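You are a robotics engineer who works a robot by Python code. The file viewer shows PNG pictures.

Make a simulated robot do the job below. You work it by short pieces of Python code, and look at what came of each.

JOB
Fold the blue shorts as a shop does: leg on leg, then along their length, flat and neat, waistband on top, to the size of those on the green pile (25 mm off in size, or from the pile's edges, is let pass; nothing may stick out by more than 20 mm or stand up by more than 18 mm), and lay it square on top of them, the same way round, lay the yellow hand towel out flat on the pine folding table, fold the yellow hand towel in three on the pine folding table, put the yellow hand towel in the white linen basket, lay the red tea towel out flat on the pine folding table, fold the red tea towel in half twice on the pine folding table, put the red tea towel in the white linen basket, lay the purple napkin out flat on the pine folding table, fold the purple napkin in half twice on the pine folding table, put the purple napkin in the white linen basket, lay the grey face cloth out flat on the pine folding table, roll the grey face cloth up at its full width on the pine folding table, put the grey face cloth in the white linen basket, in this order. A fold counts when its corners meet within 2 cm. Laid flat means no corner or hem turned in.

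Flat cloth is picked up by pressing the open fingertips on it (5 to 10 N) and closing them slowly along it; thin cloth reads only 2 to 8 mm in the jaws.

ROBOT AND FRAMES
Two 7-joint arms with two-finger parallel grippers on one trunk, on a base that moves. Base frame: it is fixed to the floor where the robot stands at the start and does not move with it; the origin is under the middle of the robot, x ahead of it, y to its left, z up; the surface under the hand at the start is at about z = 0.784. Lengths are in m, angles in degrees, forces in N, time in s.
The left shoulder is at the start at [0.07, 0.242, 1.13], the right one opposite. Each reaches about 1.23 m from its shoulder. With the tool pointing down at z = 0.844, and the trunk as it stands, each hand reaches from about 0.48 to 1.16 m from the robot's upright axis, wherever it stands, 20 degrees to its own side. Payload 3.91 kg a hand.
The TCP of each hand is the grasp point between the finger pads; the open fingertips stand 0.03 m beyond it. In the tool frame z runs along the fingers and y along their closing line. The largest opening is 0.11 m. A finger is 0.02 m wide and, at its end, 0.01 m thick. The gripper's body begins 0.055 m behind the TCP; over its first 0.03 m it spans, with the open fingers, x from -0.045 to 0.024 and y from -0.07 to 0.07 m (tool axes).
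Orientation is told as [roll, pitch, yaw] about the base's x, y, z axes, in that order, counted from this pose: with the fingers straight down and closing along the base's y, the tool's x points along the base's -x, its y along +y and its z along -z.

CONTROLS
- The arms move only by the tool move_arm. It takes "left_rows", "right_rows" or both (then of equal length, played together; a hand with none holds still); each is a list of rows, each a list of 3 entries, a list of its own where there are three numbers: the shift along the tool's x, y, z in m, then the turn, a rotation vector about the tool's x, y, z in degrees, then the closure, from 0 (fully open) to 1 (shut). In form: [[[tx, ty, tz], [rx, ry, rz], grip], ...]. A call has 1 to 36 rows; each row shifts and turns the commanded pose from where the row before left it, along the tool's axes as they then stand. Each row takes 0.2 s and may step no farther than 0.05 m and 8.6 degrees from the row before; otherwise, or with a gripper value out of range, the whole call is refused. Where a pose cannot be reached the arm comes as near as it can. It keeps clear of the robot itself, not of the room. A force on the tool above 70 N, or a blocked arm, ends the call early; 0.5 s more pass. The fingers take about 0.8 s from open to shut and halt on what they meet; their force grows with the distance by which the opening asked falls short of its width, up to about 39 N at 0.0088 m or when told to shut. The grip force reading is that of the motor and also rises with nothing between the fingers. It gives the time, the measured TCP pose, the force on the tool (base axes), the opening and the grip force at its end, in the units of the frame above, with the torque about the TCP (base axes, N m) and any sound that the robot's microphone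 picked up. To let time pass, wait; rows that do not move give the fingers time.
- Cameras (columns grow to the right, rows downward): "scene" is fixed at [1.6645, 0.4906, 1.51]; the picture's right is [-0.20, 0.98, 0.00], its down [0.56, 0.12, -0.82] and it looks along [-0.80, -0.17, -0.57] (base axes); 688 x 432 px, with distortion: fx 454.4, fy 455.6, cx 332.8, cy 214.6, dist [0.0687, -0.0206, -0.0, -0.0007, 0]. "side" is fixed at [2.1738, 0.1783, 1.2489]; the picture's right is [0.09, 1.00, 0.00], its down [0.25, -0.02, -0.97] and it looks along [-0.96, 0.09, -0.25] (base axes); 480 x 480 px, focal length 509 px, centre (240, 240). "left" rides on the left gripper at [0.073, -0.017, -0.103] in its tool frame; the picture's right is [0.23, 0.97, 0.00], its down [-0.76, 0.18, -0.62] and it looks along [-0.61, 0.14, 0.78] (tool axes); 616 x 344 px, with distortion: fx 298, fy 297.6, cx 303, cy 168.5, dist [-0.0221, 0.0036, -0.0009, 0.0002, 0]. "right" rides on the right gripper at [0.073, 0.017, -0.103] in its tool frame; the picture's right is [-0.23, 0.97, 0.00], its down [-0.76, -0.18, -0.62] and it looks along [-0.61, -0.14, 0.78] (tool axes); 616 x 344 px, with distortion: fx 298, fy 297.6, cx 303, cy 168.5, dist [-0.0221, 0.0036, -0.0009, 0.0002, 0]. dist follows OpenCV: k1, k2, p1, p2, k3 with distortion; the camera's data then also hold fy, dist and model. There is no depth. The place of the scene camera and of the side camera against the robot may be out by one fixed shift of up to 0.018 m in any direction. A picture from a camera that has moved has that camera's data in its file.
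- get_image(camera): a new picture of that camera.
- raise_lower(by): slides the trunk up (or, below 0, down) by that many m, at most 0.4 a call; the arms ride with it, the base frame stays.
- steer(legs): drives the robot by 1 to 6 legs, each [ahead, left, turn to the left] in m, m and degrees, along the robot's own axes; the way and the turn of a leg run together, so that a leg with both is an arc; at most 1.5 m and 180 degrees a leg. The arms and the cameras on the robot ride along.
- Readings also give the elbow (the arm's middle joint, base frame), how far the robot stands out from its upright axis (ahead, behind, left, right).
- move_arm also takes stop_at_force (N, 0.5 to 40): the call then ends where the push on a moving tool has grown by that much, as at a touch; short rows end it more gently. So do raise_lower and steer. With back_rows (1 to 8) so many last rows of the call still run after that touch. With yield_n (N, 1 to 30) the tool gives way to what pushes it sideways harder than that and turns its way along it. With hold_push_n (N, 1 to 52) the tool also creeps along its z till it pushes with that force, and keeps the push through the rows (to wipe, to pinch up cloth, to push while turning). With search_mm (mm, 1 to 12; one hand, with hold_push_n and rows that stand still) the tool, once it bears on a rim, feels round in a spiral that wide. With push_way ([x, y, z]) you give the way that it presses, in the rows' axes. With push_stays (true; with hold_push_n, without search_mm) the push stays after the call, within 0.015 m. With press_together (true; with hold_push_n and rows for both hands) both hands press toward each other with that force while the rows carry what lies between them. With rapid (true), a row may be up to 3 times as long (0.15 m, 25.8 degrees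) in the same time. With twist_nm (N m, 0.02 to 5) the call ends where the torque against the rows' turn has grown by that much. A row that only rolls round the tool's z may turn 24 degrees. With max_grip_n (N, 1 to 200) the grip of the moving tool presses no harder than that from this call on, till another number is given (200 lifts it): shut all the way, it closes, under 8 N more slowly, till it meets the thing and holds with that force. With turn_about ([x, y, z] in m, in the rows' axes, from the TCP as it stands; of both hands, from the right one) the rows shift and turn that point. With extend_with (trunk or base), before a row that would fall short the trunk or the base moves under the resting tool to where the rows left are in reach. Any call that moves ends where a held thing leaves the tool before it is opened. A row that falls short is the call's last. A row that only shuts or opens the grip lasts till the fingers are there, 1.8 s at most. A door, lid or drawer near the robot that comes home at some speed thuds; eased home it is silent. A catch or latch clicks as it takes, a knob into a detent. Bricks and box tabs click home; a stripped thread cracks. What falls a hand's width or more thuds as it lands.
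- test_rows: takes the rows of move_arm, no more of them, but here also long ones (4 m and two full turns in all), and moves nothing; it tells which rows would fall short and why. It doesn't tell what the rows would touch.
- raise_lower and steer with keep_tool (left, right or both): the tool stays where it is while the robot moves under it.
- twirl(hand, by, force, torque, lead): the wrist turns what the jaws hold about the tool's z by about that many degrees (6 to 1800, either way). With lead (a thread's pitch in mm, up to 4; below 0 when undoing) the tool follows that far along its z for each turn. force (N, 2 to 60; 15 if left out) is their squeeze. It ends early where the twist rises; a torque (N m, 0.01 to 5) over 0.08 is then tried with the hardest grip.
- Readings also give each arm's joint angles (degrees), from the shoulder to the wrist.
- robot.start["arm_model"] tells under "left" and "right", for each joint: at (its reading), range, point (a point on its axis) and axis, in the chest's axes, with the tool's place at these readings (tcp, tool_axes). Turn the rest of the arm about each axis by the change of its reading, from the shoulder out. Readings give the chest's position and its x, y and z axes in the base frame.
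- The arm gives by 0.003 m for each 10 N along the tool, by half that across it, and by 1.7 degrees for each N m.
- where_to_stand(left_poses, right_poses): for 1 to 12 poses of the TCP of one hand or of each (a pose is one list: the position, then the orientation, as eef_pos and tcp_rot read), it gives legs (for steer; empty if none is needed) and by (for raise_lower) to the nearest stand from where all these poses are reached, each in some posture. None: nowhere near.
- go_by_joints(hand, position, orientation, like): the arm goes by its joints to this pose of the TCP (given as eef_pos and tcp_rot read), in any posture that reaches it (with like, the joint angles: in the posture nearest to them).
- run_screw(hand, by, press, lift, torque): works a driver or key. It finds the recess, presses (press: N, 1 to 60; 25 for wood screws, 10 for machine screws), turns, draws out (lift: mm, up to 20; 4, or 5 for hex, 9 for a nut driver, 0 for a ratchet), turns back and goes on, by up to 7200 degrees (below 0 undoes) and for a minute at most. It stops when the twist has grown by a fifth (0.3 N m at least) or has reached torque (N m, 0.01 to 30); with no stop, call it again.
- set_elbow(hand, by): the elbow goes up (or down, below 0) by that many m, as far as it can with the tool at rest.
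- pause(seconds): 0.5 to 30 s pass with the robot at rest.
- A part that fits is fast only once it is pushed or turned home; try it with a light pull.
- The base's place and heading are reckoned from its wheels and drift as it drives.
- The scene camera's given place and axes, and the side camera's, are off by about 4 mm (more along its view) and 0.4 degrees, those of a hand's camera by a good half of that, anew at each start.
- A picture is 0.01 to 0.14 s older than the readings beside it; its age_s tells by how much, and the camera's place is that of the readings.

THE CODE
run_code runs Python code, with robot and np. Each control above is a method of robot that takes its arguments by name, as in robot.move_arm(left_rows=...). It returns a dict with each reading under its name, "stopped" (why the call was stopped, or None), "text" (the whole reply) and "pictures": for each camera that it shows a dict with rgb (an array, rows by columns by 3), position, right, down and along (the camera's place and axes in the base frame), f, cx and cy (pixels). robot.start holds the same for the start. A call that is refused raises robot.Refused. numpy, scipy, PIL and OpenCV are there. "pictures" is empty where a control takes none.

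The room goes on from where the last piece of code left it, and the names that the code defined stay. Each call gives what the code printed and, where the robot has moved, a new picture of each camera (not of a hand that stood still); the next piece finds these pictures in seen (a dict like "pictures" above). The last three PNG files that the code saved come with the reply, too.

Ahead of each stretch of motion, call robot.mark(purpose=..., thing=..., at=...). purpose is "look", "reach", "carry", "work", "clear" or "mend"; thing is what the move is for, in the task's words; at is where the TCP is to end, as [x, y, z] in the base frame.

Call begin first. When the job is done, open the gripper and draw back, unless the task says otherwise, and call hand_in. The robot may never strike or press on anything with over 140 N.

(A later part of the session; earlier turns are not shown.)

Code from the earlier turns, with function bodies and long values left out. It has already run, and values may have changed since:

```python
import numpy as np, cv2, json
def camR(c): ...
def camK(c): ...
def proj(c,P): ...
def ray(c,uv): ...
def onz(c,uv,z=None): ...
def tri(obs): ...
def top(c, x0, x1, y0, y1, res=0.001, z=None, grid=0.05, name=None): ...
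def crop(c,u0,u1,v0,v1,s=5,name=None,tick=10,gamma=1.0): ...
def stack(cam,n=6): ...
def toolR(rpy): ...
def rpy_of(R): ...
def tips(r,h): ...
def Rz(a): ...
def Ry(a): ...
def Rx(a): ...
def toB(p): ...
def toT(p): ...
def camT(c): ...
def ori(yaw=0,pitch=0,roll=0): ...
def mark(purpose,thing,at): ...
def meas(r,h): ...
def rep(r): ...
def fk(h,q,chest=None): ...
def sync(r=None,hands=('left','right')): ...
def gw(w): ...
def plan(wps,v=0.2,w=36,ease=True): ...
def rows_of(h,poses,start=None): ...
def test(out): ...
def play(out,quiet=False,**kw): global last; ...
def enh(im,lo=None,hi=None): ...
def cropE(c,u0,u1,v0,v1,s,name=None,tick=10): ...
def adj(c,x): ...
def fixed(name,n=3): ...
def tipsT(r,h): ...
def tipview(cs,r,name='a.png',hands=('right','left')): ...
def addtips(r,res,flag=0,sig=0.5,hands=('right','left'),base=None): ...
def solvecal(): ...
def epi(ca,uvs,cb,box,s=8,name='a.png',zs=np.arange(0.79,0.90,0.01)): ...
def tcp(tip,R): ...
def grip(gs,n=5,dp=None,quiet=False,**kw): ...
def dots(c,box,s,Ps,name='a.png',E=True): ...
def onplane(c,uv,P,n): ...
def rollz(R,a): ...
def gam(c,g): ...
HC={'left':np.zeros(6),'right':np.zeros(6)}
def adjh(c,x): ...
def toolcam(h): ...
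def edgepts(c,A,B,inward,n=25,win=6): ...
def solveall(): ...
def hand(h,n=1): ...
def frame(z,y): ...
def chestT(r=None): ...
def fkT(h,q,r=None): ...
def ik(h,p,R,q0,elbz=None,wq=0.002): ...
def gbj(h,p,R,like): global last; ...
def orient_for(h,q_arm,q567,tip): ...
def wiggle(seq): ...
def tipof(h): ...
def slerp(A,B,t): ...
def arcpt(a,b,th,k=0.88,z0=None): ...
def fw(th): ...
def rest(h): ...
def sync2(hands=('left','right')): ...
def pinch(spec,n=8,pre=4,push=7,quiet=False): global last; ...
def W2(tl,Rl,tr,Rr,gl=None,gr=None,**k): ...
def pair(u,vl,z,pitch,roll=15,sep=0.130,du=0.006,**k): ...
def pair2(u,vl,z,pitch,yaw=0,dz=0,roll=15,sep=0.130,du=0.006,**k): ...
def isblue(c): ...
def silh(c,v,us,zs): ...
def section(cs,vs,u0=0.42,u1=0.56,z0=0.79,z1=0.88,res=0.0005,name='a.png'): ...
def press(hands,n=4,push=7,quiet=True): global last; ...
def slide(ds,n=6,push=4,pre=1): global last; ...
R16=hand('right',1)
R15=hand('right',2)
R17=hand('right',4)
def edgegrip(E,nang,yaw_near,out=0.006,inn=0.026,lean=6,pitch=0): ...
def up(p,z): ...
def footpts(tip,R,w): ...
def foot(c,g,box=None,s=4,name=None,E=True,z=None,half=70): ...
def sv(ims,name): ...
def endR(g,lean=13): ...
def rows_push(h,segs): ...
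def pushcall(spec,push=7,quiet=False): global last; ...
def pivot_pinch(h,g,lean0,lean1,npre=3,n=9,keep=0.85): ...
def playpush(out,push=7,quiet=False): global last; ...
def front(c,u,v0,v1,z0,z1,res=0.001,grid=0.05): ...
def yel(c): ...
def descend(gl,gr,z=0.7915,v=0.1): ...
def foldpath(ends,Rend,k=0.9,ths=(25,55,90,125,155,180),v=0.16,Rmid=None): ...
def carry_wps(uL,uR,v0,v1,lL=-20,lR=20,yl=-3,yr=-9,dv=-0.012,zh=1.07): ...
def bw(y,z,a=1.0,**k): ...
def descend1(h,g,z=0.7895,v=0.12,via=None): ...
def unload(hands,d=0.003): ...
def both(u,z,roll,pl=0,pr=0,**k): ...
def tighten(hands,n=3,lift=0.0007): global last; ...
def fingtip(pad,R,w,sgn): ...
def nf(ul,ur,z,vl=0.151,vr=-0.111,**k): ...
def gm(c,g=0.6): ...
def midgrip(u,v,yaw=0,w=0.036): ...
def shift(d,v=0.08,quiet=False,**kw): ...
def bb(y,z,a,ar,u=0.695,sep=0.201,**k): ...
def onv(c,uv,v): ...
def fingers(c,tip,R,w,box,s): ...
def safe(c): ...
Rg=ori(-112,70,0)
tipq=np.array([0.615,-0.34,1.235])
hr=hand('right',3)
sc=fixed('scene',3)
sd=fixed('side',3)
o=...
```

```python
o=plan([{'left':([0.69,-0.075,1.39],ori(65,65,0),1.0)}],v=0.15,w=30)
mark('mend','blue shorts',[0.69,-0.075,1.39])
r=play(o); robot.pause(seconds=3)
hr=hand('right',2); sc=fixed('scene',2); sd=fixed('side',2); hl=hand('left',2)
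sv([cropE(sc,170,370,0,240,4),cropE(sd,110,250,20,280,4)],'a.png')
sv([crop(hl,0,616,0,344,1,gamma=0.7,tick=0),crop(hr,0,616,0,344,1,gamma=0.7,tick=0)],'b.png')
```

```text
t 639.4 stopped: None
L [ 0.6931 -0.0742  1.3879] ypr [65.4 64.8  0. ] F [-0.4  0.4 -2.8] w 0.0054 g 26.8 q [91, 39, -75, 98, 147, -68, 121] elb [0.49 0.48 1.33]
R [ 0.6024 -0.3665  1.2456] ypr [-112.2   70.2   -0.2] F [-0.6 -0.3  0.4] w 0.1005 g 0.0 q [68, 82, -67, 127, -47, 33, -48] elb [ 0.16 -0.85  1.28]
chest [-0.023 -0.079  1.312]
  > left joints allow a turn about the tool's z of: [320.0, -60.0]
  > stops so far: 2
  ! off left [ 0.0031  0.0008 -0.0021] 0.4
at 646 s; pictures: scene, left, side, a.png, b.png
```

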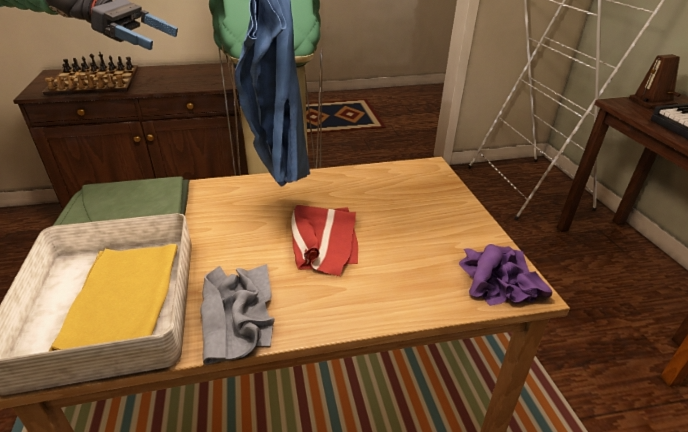

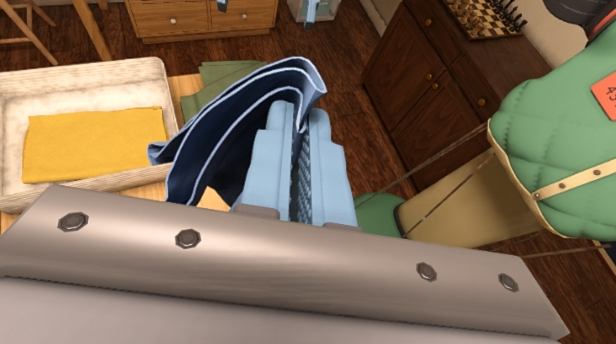

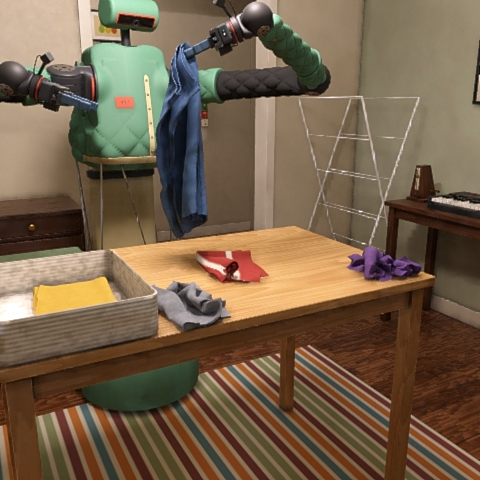

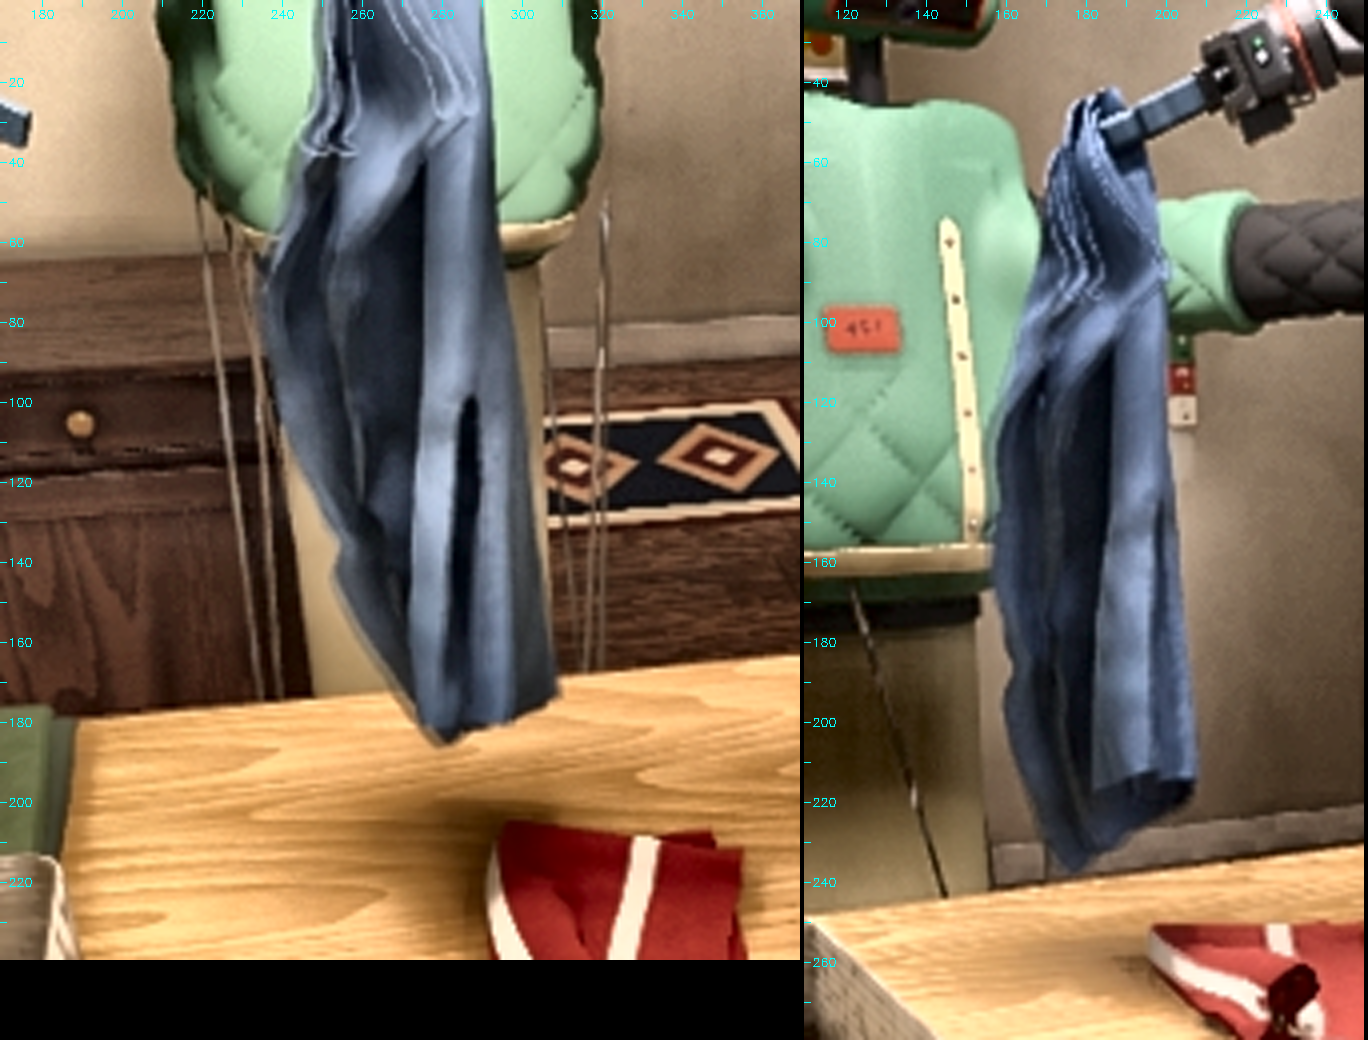

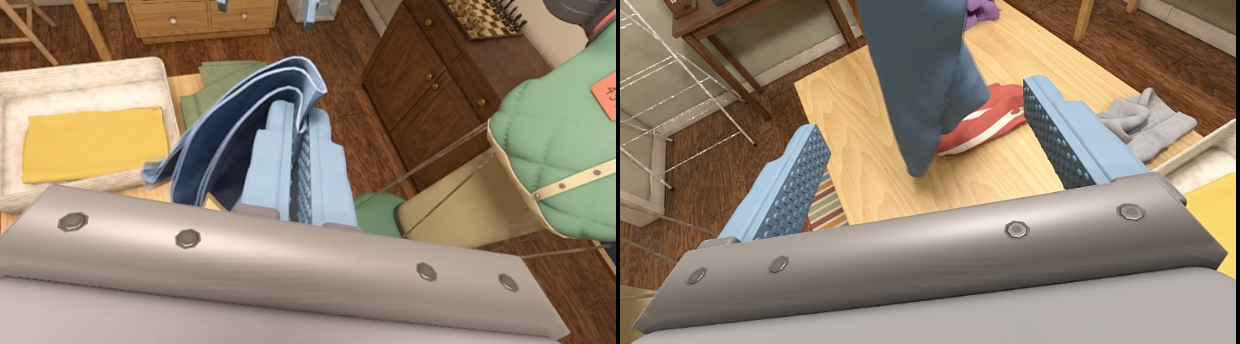

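```python
robot.pause(seconds=4)
sc=fixed('scene',2); sd=fixed('side',2); hl=hand('left',1)
sv([cropE(sc,230,305,0,80,9),cropE(sd,155,215,35,120,9)],'a.png')
sv([cropE(hl,120,350,40,230,5,tick=10)],'b.png')
```

```text
at 652 s; pictures: scene, side, a.png, b.png
```

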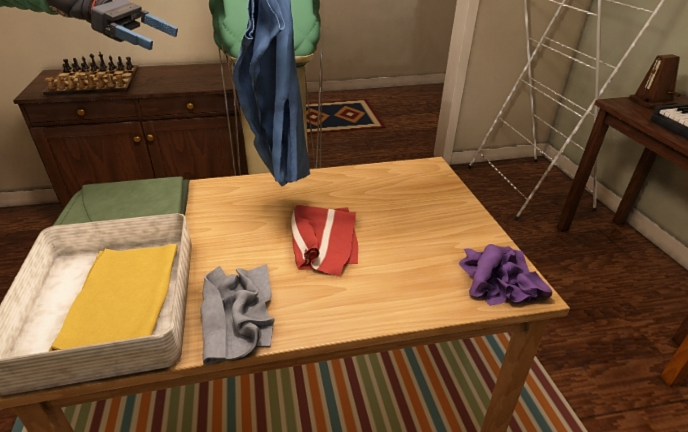

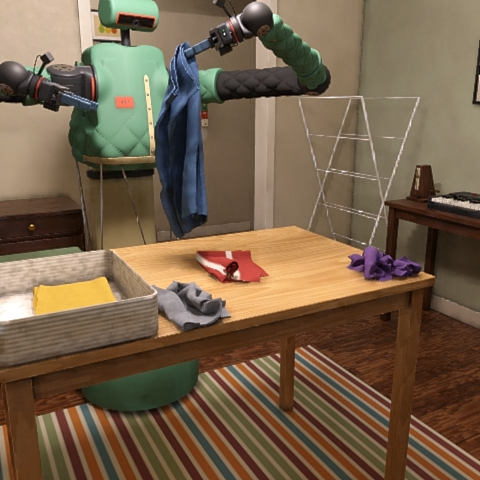

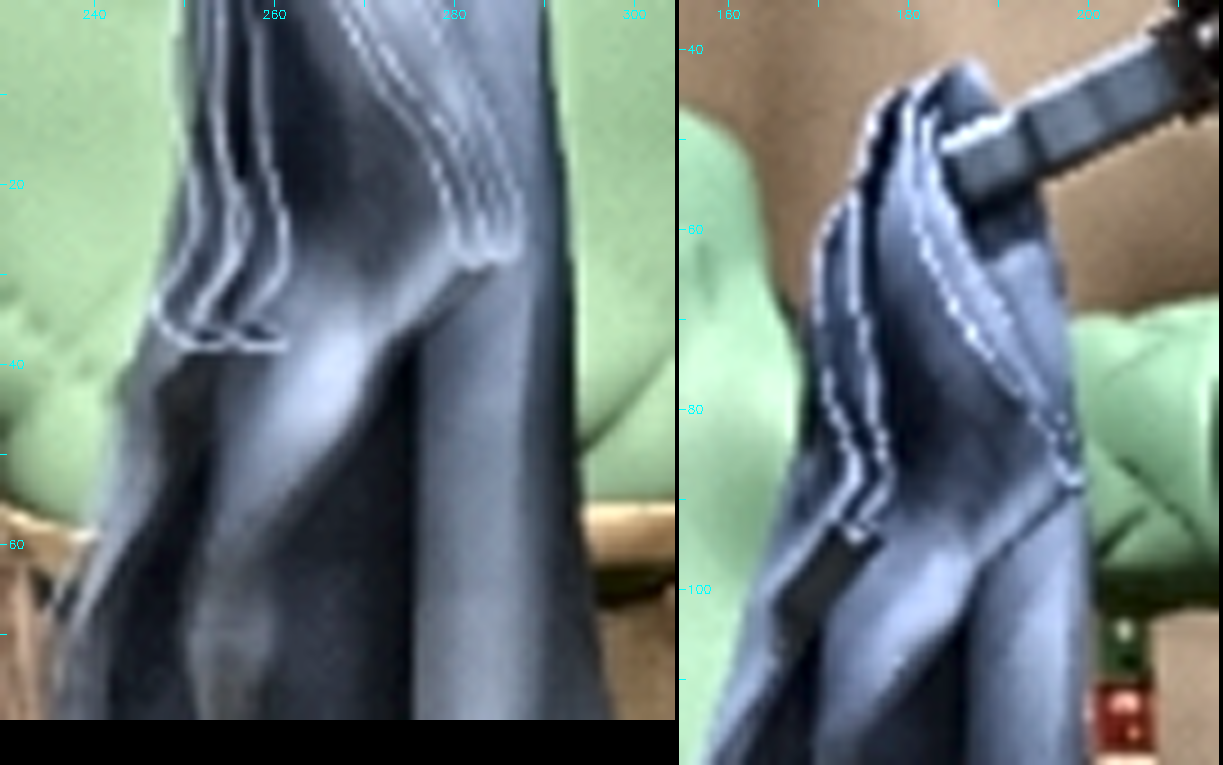

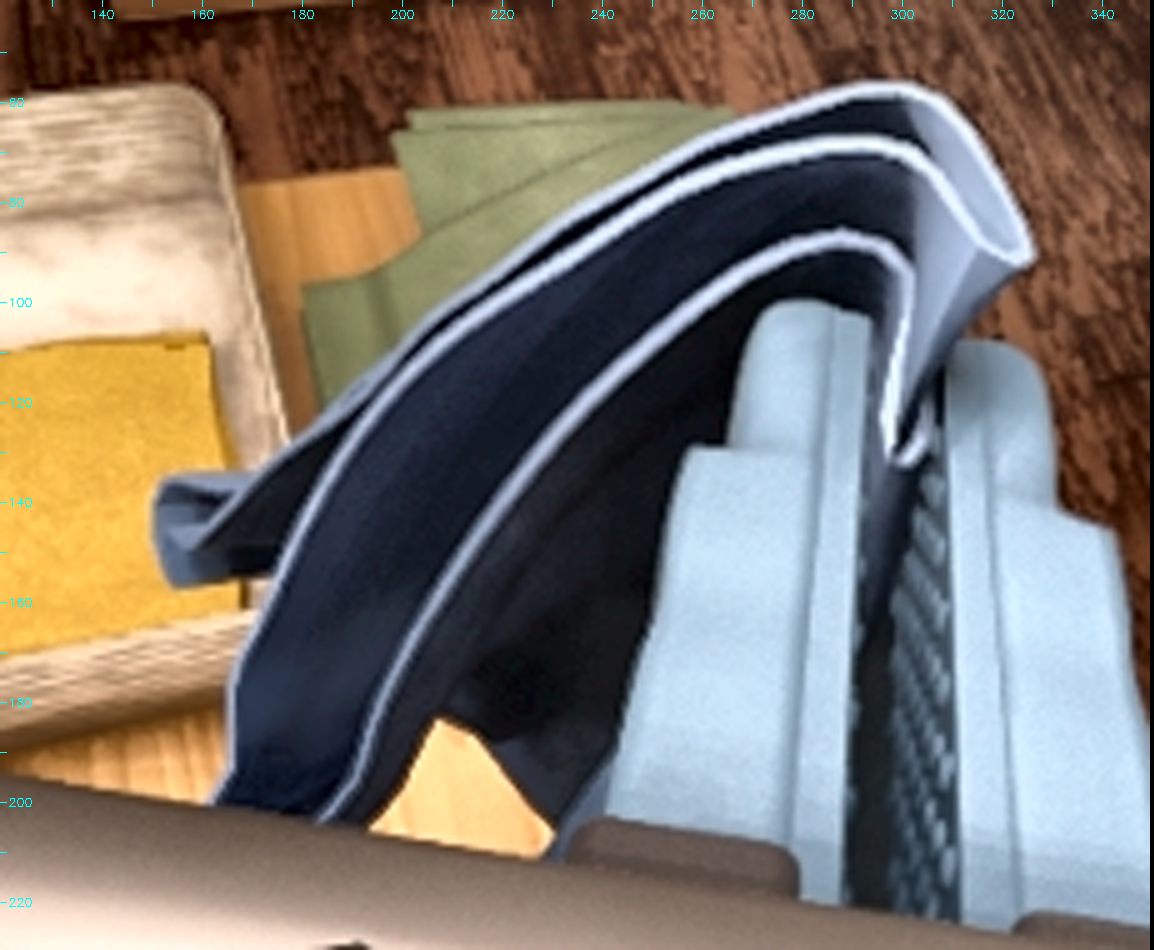

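```python
Q={}
for nm,obs in dict(A=[(sc,(255,37.5)),(sd,(175.5,94)),(hl,(153,155))],A2=[(sc,(255,37.5)),(sd,(175.5,94))],As=[(sc,(248,47)),(sd,(167.5,102))],B=[(sc,(284,28.5)),(sd,(198,88.5))],Bs=[(sc,(272,39)),(sd,(187.5,97))],Ak=[(sc,(237,69)),(sd,(159,117))],Bk=[(sc,(255,63)),(sd,(172,114))],crotch=[(sc,(286,99)),(sd,(195,147))]).items():
    P,e=tri([(c,np.array(uv,float)) for c,uv in obs]); Q[nm]=P; print(nm,P.round(3),e)
print(tipof('left'))
```

```text
A [ 0.76  -0.151  1.269] [[-3.3, -0.6], [2.0, 0.1], [2.4, 1.8]]
A2 [ 0.741 -0.147  1.267] [[-1.4, -1.7], [1.0, 1.2]]
As [ 0.724 -0.163  1.245] [[-1.7, -2.1], [1.2, 1.5]]
B [ 0.752 -0.087  1.283] [[-0.8, -1.0], [0.6, 0.7]]
Bs [ 0.737 -0.112  1.26 ] [[-0.9, -1.1], [0.6, 0.8]]
Ak [ 0.735 -0.192  1.206] [[-2.1, -2.4], [1.5, 1.8]]
Bk [ 0.728 -0.153  1.214] [[-1.8, -2.1], [1.3, 1.5]]
crotch [ 0.723 -0.089  1.126] [[-0.2, -0.2], [0.2, 0.2]]
[ 0.67850933 -0.09964181  1.37732145]
at 652 s; pictures: none, as the robot has not moved
```

```python
Rg=ori(-70,85,0); tipq=np.array([0.69,-0.29,1.22])
o=plan([{'left':([0.69,-0.10,1.40],ori(20,15,0),1.0),'right':(tcp(tipq,Rg),Rg,gw(0.07))}],v=0.12,w=22)
print(len(o['left']),test(o))
mark('mend','blue shorts',tcp(tipq,Rg))
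r=play(o); robot.pause(seconds=5)
hr=hand('right',1); sc=fixed('scene',1); sd=fixed('side',1); hl=hand('left',1)
sv([cropE(sc,190,330,0,130,6),cropE(sd,120,230,30,160,6)],'a.png')
sv([crop(hr,130,500,0,230,4,gamma=0.6,tick=20)],'b.png')
```

```text
17 every row is in reach
t 655.7 stopped: None
L [ 0.6934 -0.099   1.3984] ypr [20.  15.   0.5] F [ 0.   0.6 -2.2] w 0.0053 g 27.0 q [106, 25, -83, 91, 121, -103, 92] elb [0.54 0.36 1.46]
R [ 0.6998 -0.3186  1.2242] ypr [-70.2  85.2  -0.7] F [-0.4  0.1  0.4] w 0.0697 g 0.0 q [64, 58, -62, 98, -20, 75, -81] elb [ 0.35 -0.76  1.18]
chest [-0.022 -0.081  1.312]
  > left joints allow a turn about the tool's z of: [270.0, -110.0]
  > right joints allow a turn about the tool's z of: [290.0, -130.0]
  > stops so far: 2
  ! off left [ 0.0034  0.001  -0.0016] 0.5
at 663 s; pictures: scene, right, left, side, a.png, b.png
```

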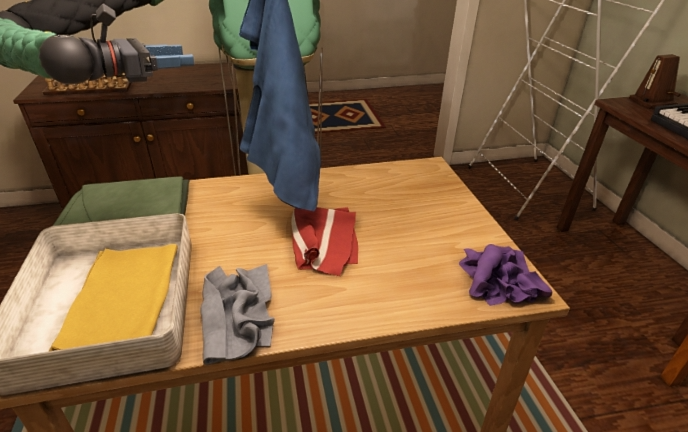

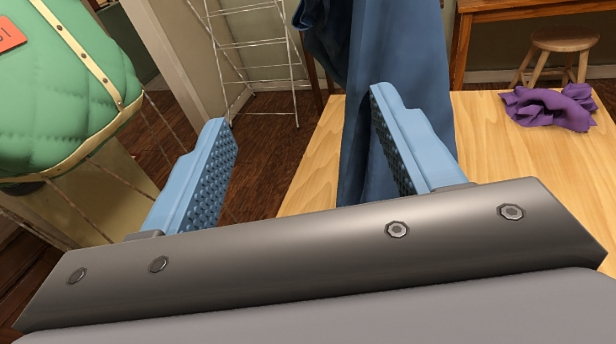

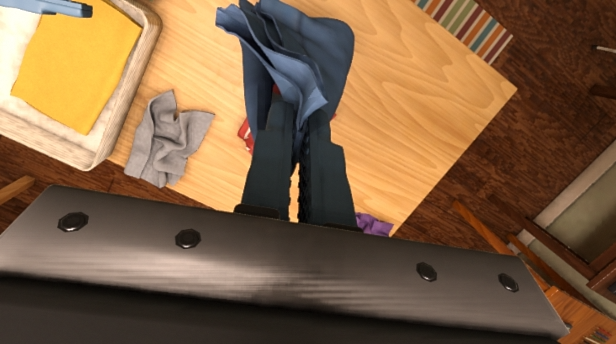

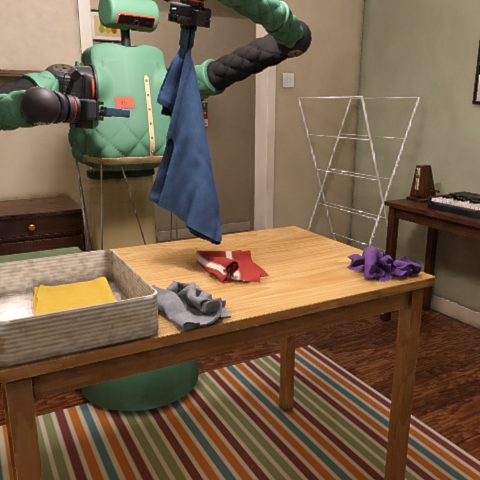

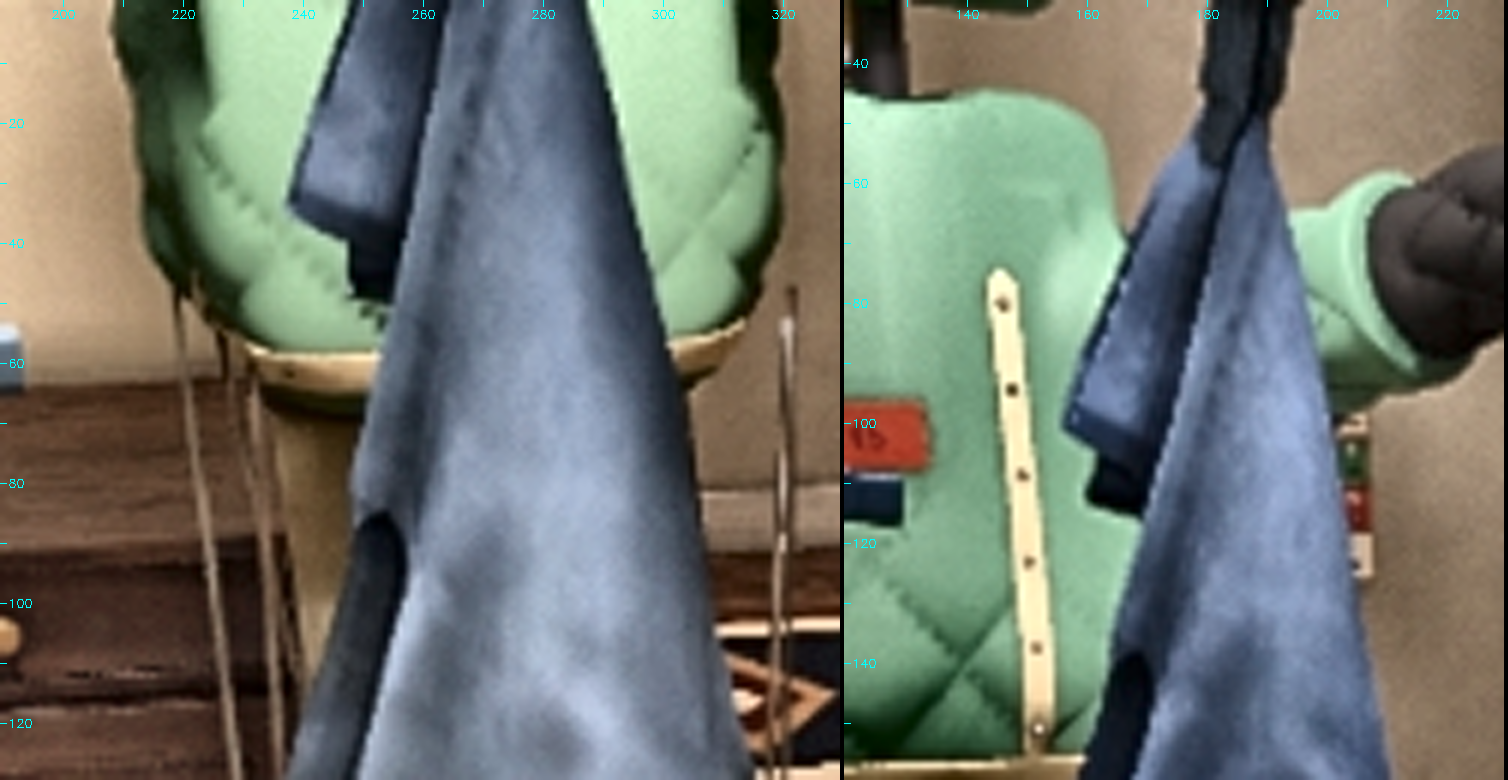

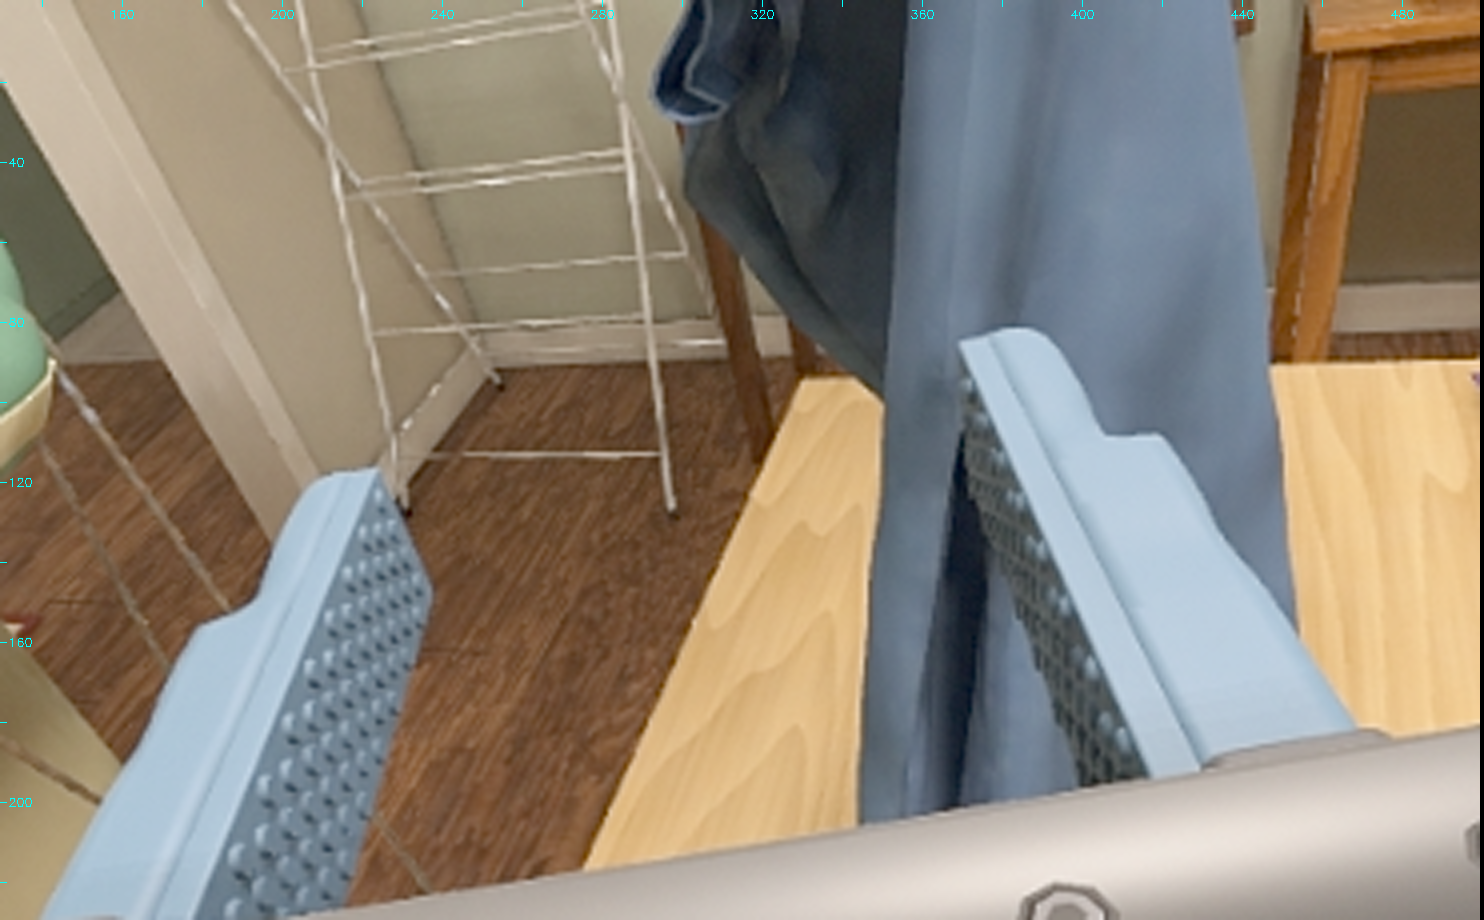

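```python
hr=hand('right',1); sc=fixed('scene',1); sd=fixed('side',1); hl=hand('left',1)
sv([cropE(hl,200,370,0,130,7,tick=10),cropE(hr,280,370,0,100,7,tick=10)],'a.png')
for nm,obs in dict(B=[(sc,(238,34)),(sd,(156,101))],B3=[(sc,(238,34)),(sd,(156,101)),(hl,(216,24))],Bs=[(sc,(254,41)),(sd,(169,107))],A=[(sc,(247.5,48)),(sd,(160,112))],A3=[(sc,(247.5,48)),(sd,(160,112)),(hr,(303,29))],crotch=[(sc,(252,84)),(sd,(167,138))]).items():
    P,e=tri([(c,np.array(uv,float)) for c,uv in obs]); Q[nm]=P; print(nm,P.round(3),e,np.linalg.norm(P-tipof('left')).round(3))
print(tipof('left'))
```

```text
B [ 0.662 -0.179  1.252] [[-0.0, 0.0], [-0.0, -0.0]] 0.143
B3 [ 0.674 -0.179  1.253] [[0.0, 0.9], [1.4, -0.5], [-3.2, -4.5]] 0.14
Bs [ 0.67  -0.145  1.237] [[0.5, 0.7], [-0.4, -0.5]] 0.141
A [ 0.649 -0.163  1.221] [[-0.6, -0.7], [0.4, 0.5]] 0.165
A3 [ 0.648 -0.163  1.22 ] [[-0.6, -0.3], [0.2, 0.9], [-0.3, -2.6]] 0.167
crotch [ 0.69  -0.16   1.152] [[0.1, 0.1], [-0.1, -0.1]] 0.226
[ 0.68270369 -0.10265564  1.37102223]
at 666 s; pictures: a.png
```

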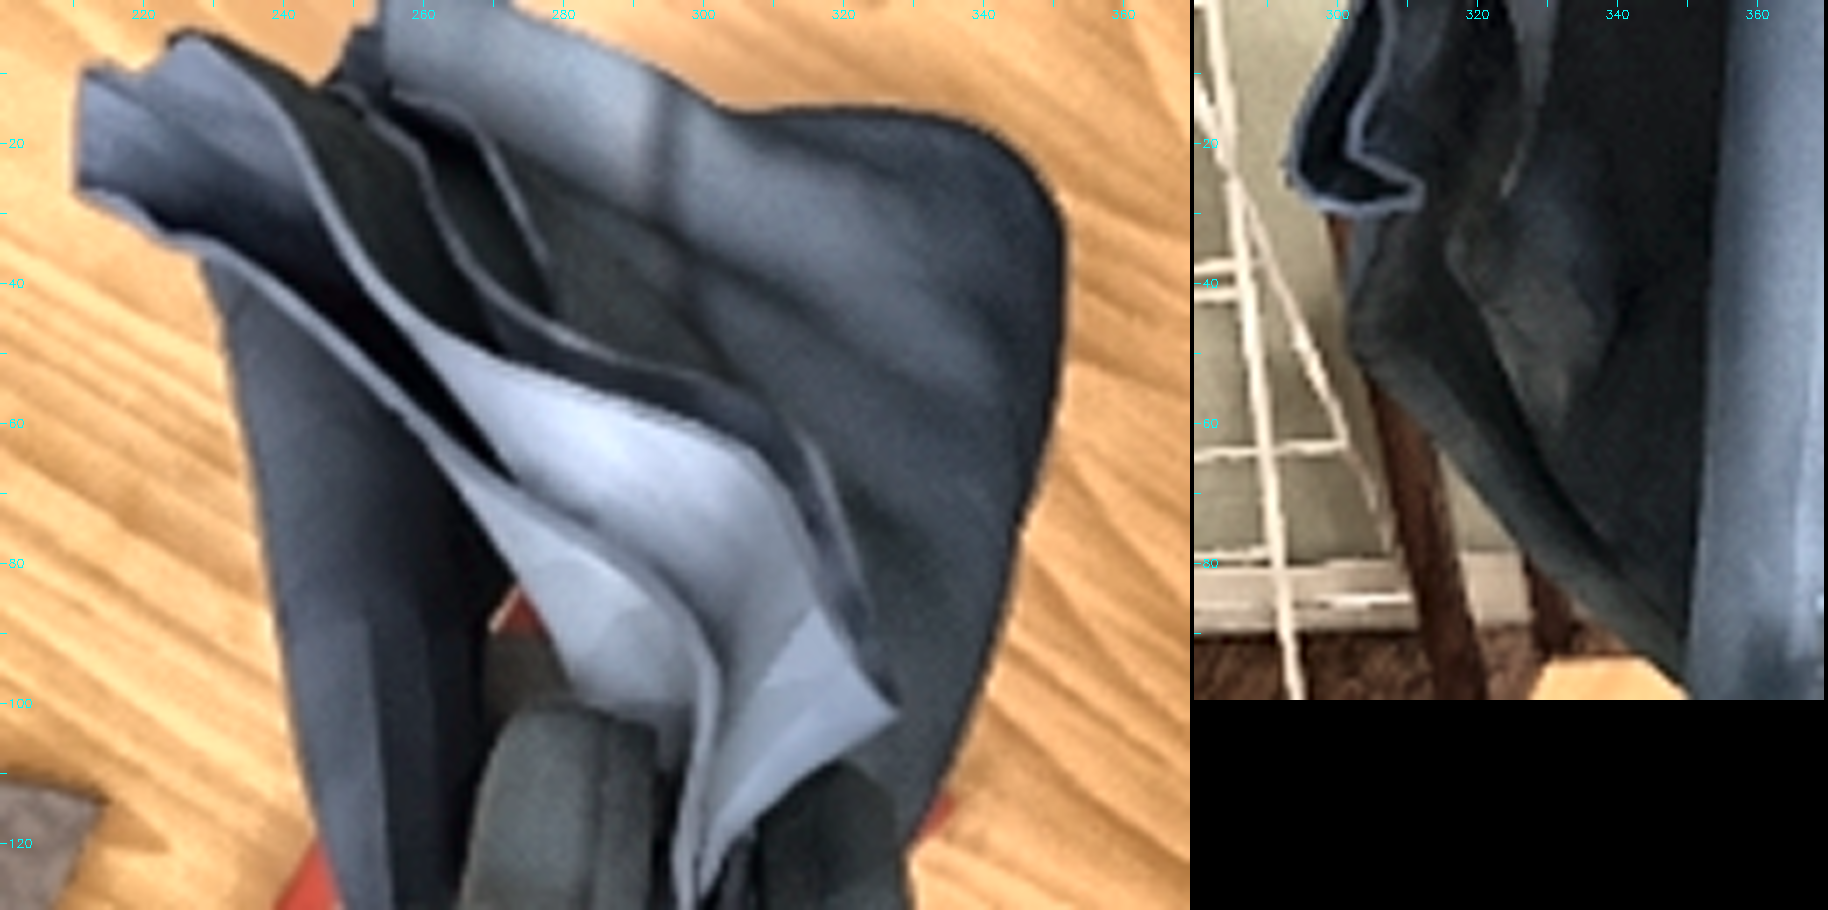

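```python
Rg=ori(-70,68,0); yv=Rg[:,1]; zv=Rg[:,2]; xv=Rg[:,0]
B=np.array([0.668,-0.179,1.252]); A=np.array([0.648,-0.163,1.221])
print('A,B in tool axes',(Rg.T@A).round(3),(Rg.T@B).round(3))
b=Rg.T@B; a=Rg.T@A
tipG=Rg@np.array([b[0]+0.016,0.559,a[2]+0.022]); print(tipG)
tipq=tipG-0.085*zv
o=plan([{'right':(tcp(tipq,Rg),Rg,gw(0.05))}],v=0.12,w=22)
print(test(o))
mark('mend','blue shorts',tcp(tipG,Rg))
r=play(o)
hr=hand('right',1); sc=fixed('scene',1); sd=fixed('side',1); hl=hand('left',1)
sv([crop(hr,180,450,0,200,4,gamma=0.6,tick=20),crop(hl,150,370,0,130,4,gamma=0.6,tick=20)],'b.png')
```

```text
A,B in tool axes [ 0.992  0.553 -0.805] [ 1.012  0.566 -0.837]
[ 0.64181778 -0.12897321  1.24664537]
every row is in reach
t 668.4 stopped: None
L [ 0.6935 -0.0987  1.3984] ypr [20.1 14.9  0.5] F [ 0.1 -0.7 -1.9] w 0.0053 g 27.2 q [106, 25, -83, 91, 121, -103, 92] elb [0.54 0.36 1.46]
R [ 0.679  -0.2293  1.2908] ypr [-69.   68.1   0.8] F [0.1 0.4 0.1] w 0.0497 g 0.1 q [76, 54, -66, 105, -35, 70, -65] elb [ 0.4  -0.73  1.24]
chest [-0.021 -0.079  1.313]
  > right joints allow a turn about the tool's z of: [280.0, -130.0]
  > stops so far: 2
at 669 s; pictures: scene, right, side, b.png
```

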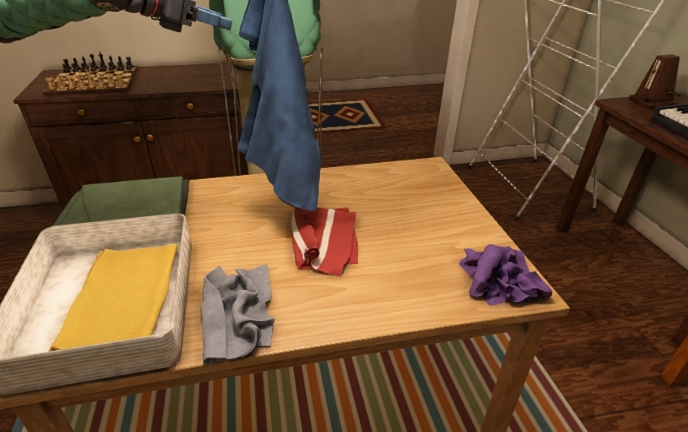

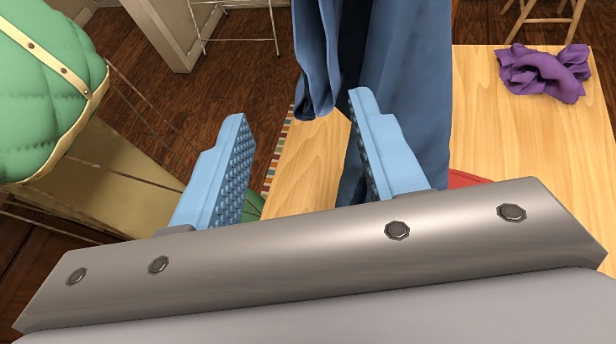

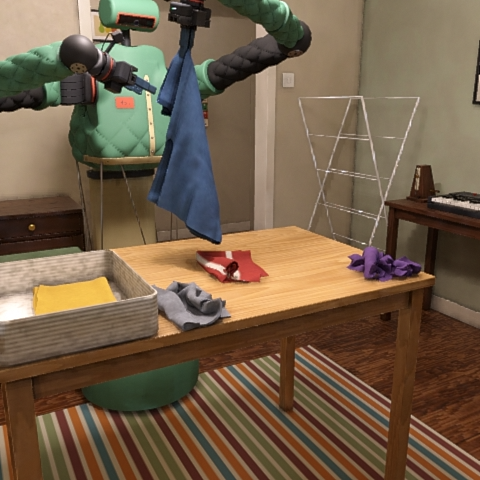

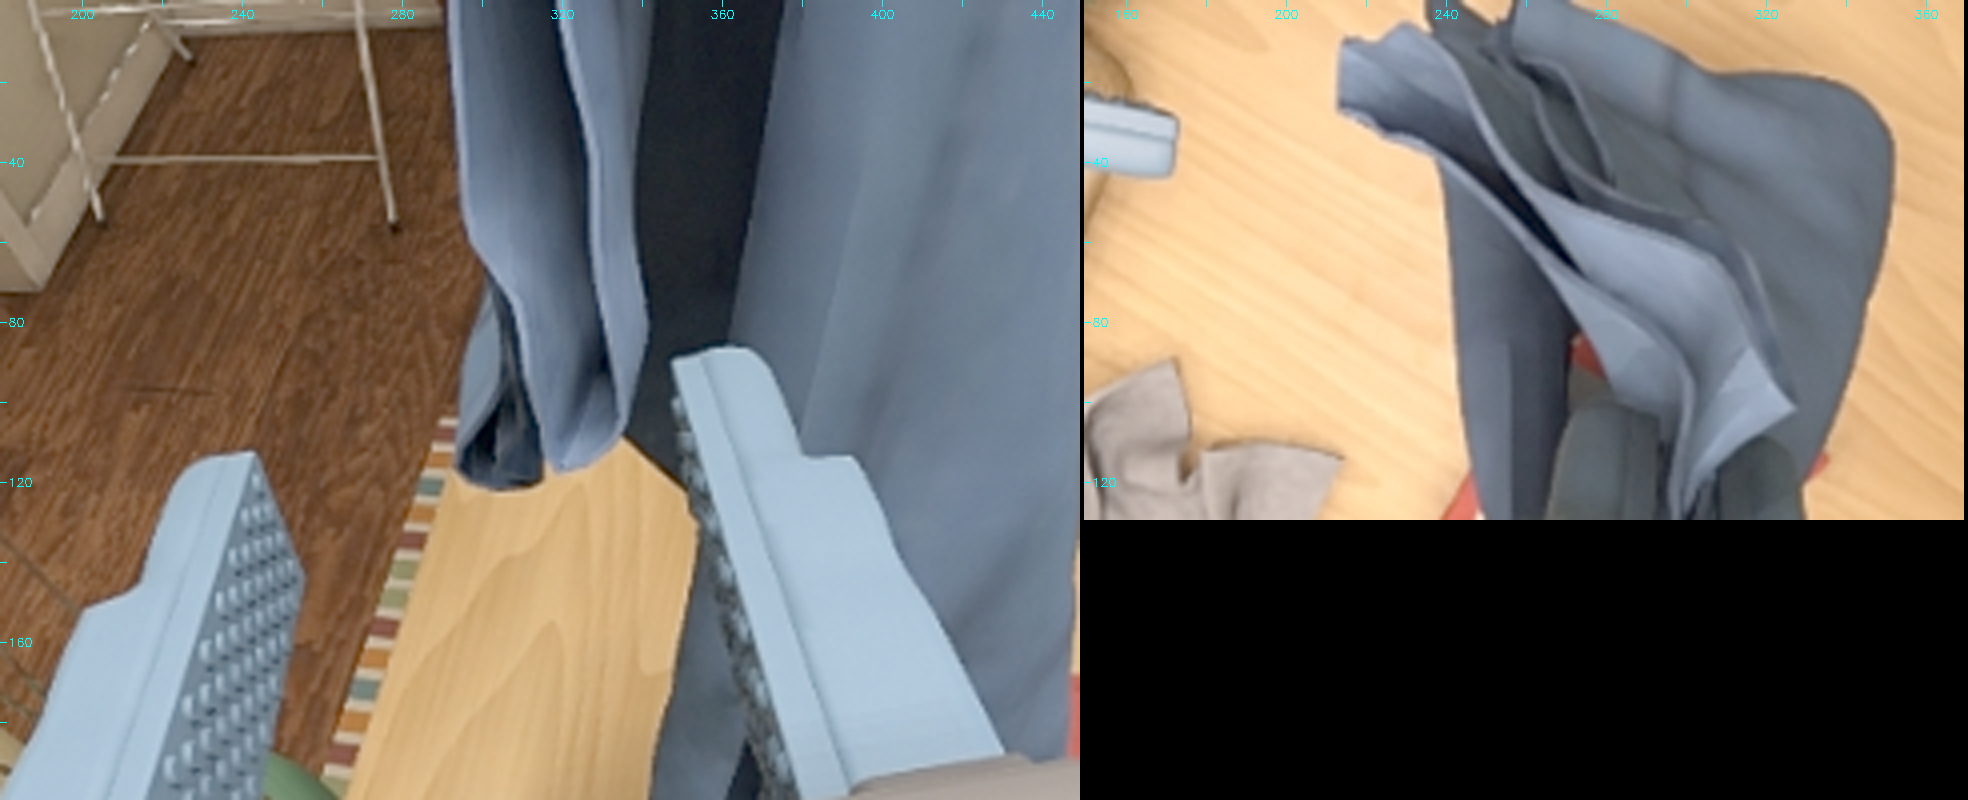

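```python
for nm,obs in dict(B=[(sc,(238,34)),(sd,(156,101)),(hr,(326,114))],B2=[(hl,(213,18)),(hr,(326,114))],A=[(sc,(247.5,48)),(sd,(160,112)),(hr,(304,122))]).items():
    P,e=tri([(c,np.array(uv,float)) for c,uv in obs]); print(nm,P.round(3),(Rg.T@P).round(3),e)
tipG=Rg@np.array([b[0]+0.014,0.561,a[2]+0.022])
pts=[tipG+sy*yv*w_+sx*xv*0.01-dz*zv for dz in (0,0.04) for sy in(-1,1) for w_ in(0.024,0.035) for sx in (1,)]
i1=dots(hr,(180,450,0,200),4,pts,name=None,E=False); i2=dots(hl,(150,370,0,130),4,pts,name=None,E=False); sv([i1,i2],'a.png')
```

```text
B [ 0.673 -0.18   1.253] [ 1.012  0.571 -0.84 ] [[-0.8, 0.9], [0.6, -0.4], [-1.6, -0.9]]
B2 [ 0.673 -0.179  1.251] [ 1.01   0.571 -0.838] [[-0.0, 0.2], [-0.2, 0.1]]
A [ 0.649 -0.163  1.22 ] [ 0.991  0.554 -0.805] [[-0.8, -0.5], [0.2, 0.7], [0.3, -1.7]]
at 669 s; pictures: a.png
```

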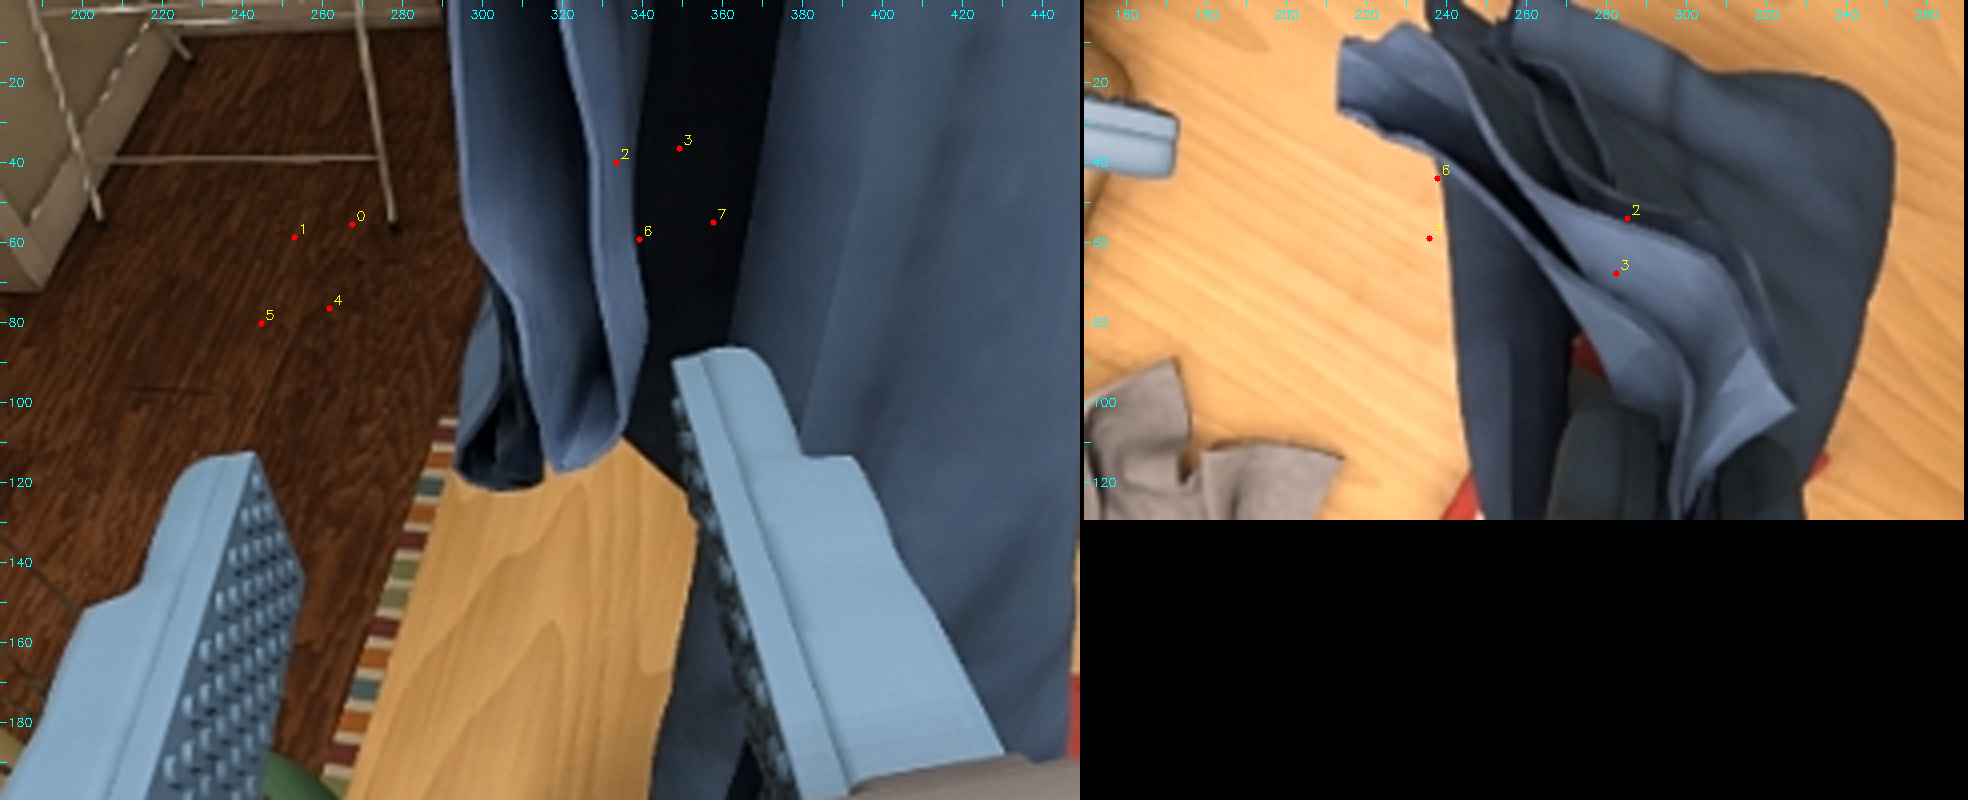

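```python
tipG=Rg@np.array([b[0]+0.013,0.565,a[2]+0.022])
o=plan([{'right':(tcp(tipG-0.06*zv,Rg),Rg,gw(0.05))},{'right':(tcp(tipG,Rg),Rg,gw(0.05))}],v=0.07)
r=play(o,quiet=True)
hr=hand('right',1); hl=hand('left',1); sd=fixed('side',1)
sv([crop(hr,180,450,0,200,3,gamma=0.6,tick=20),crop(hl,150,370,0,130,3,gamma=0.6,tick=20)],'b.png')
```

```text
! off right [-0.0025 -0.0002 -0.0002] 0.4
at 673 s; pictures: scene, right, side, b.png
```

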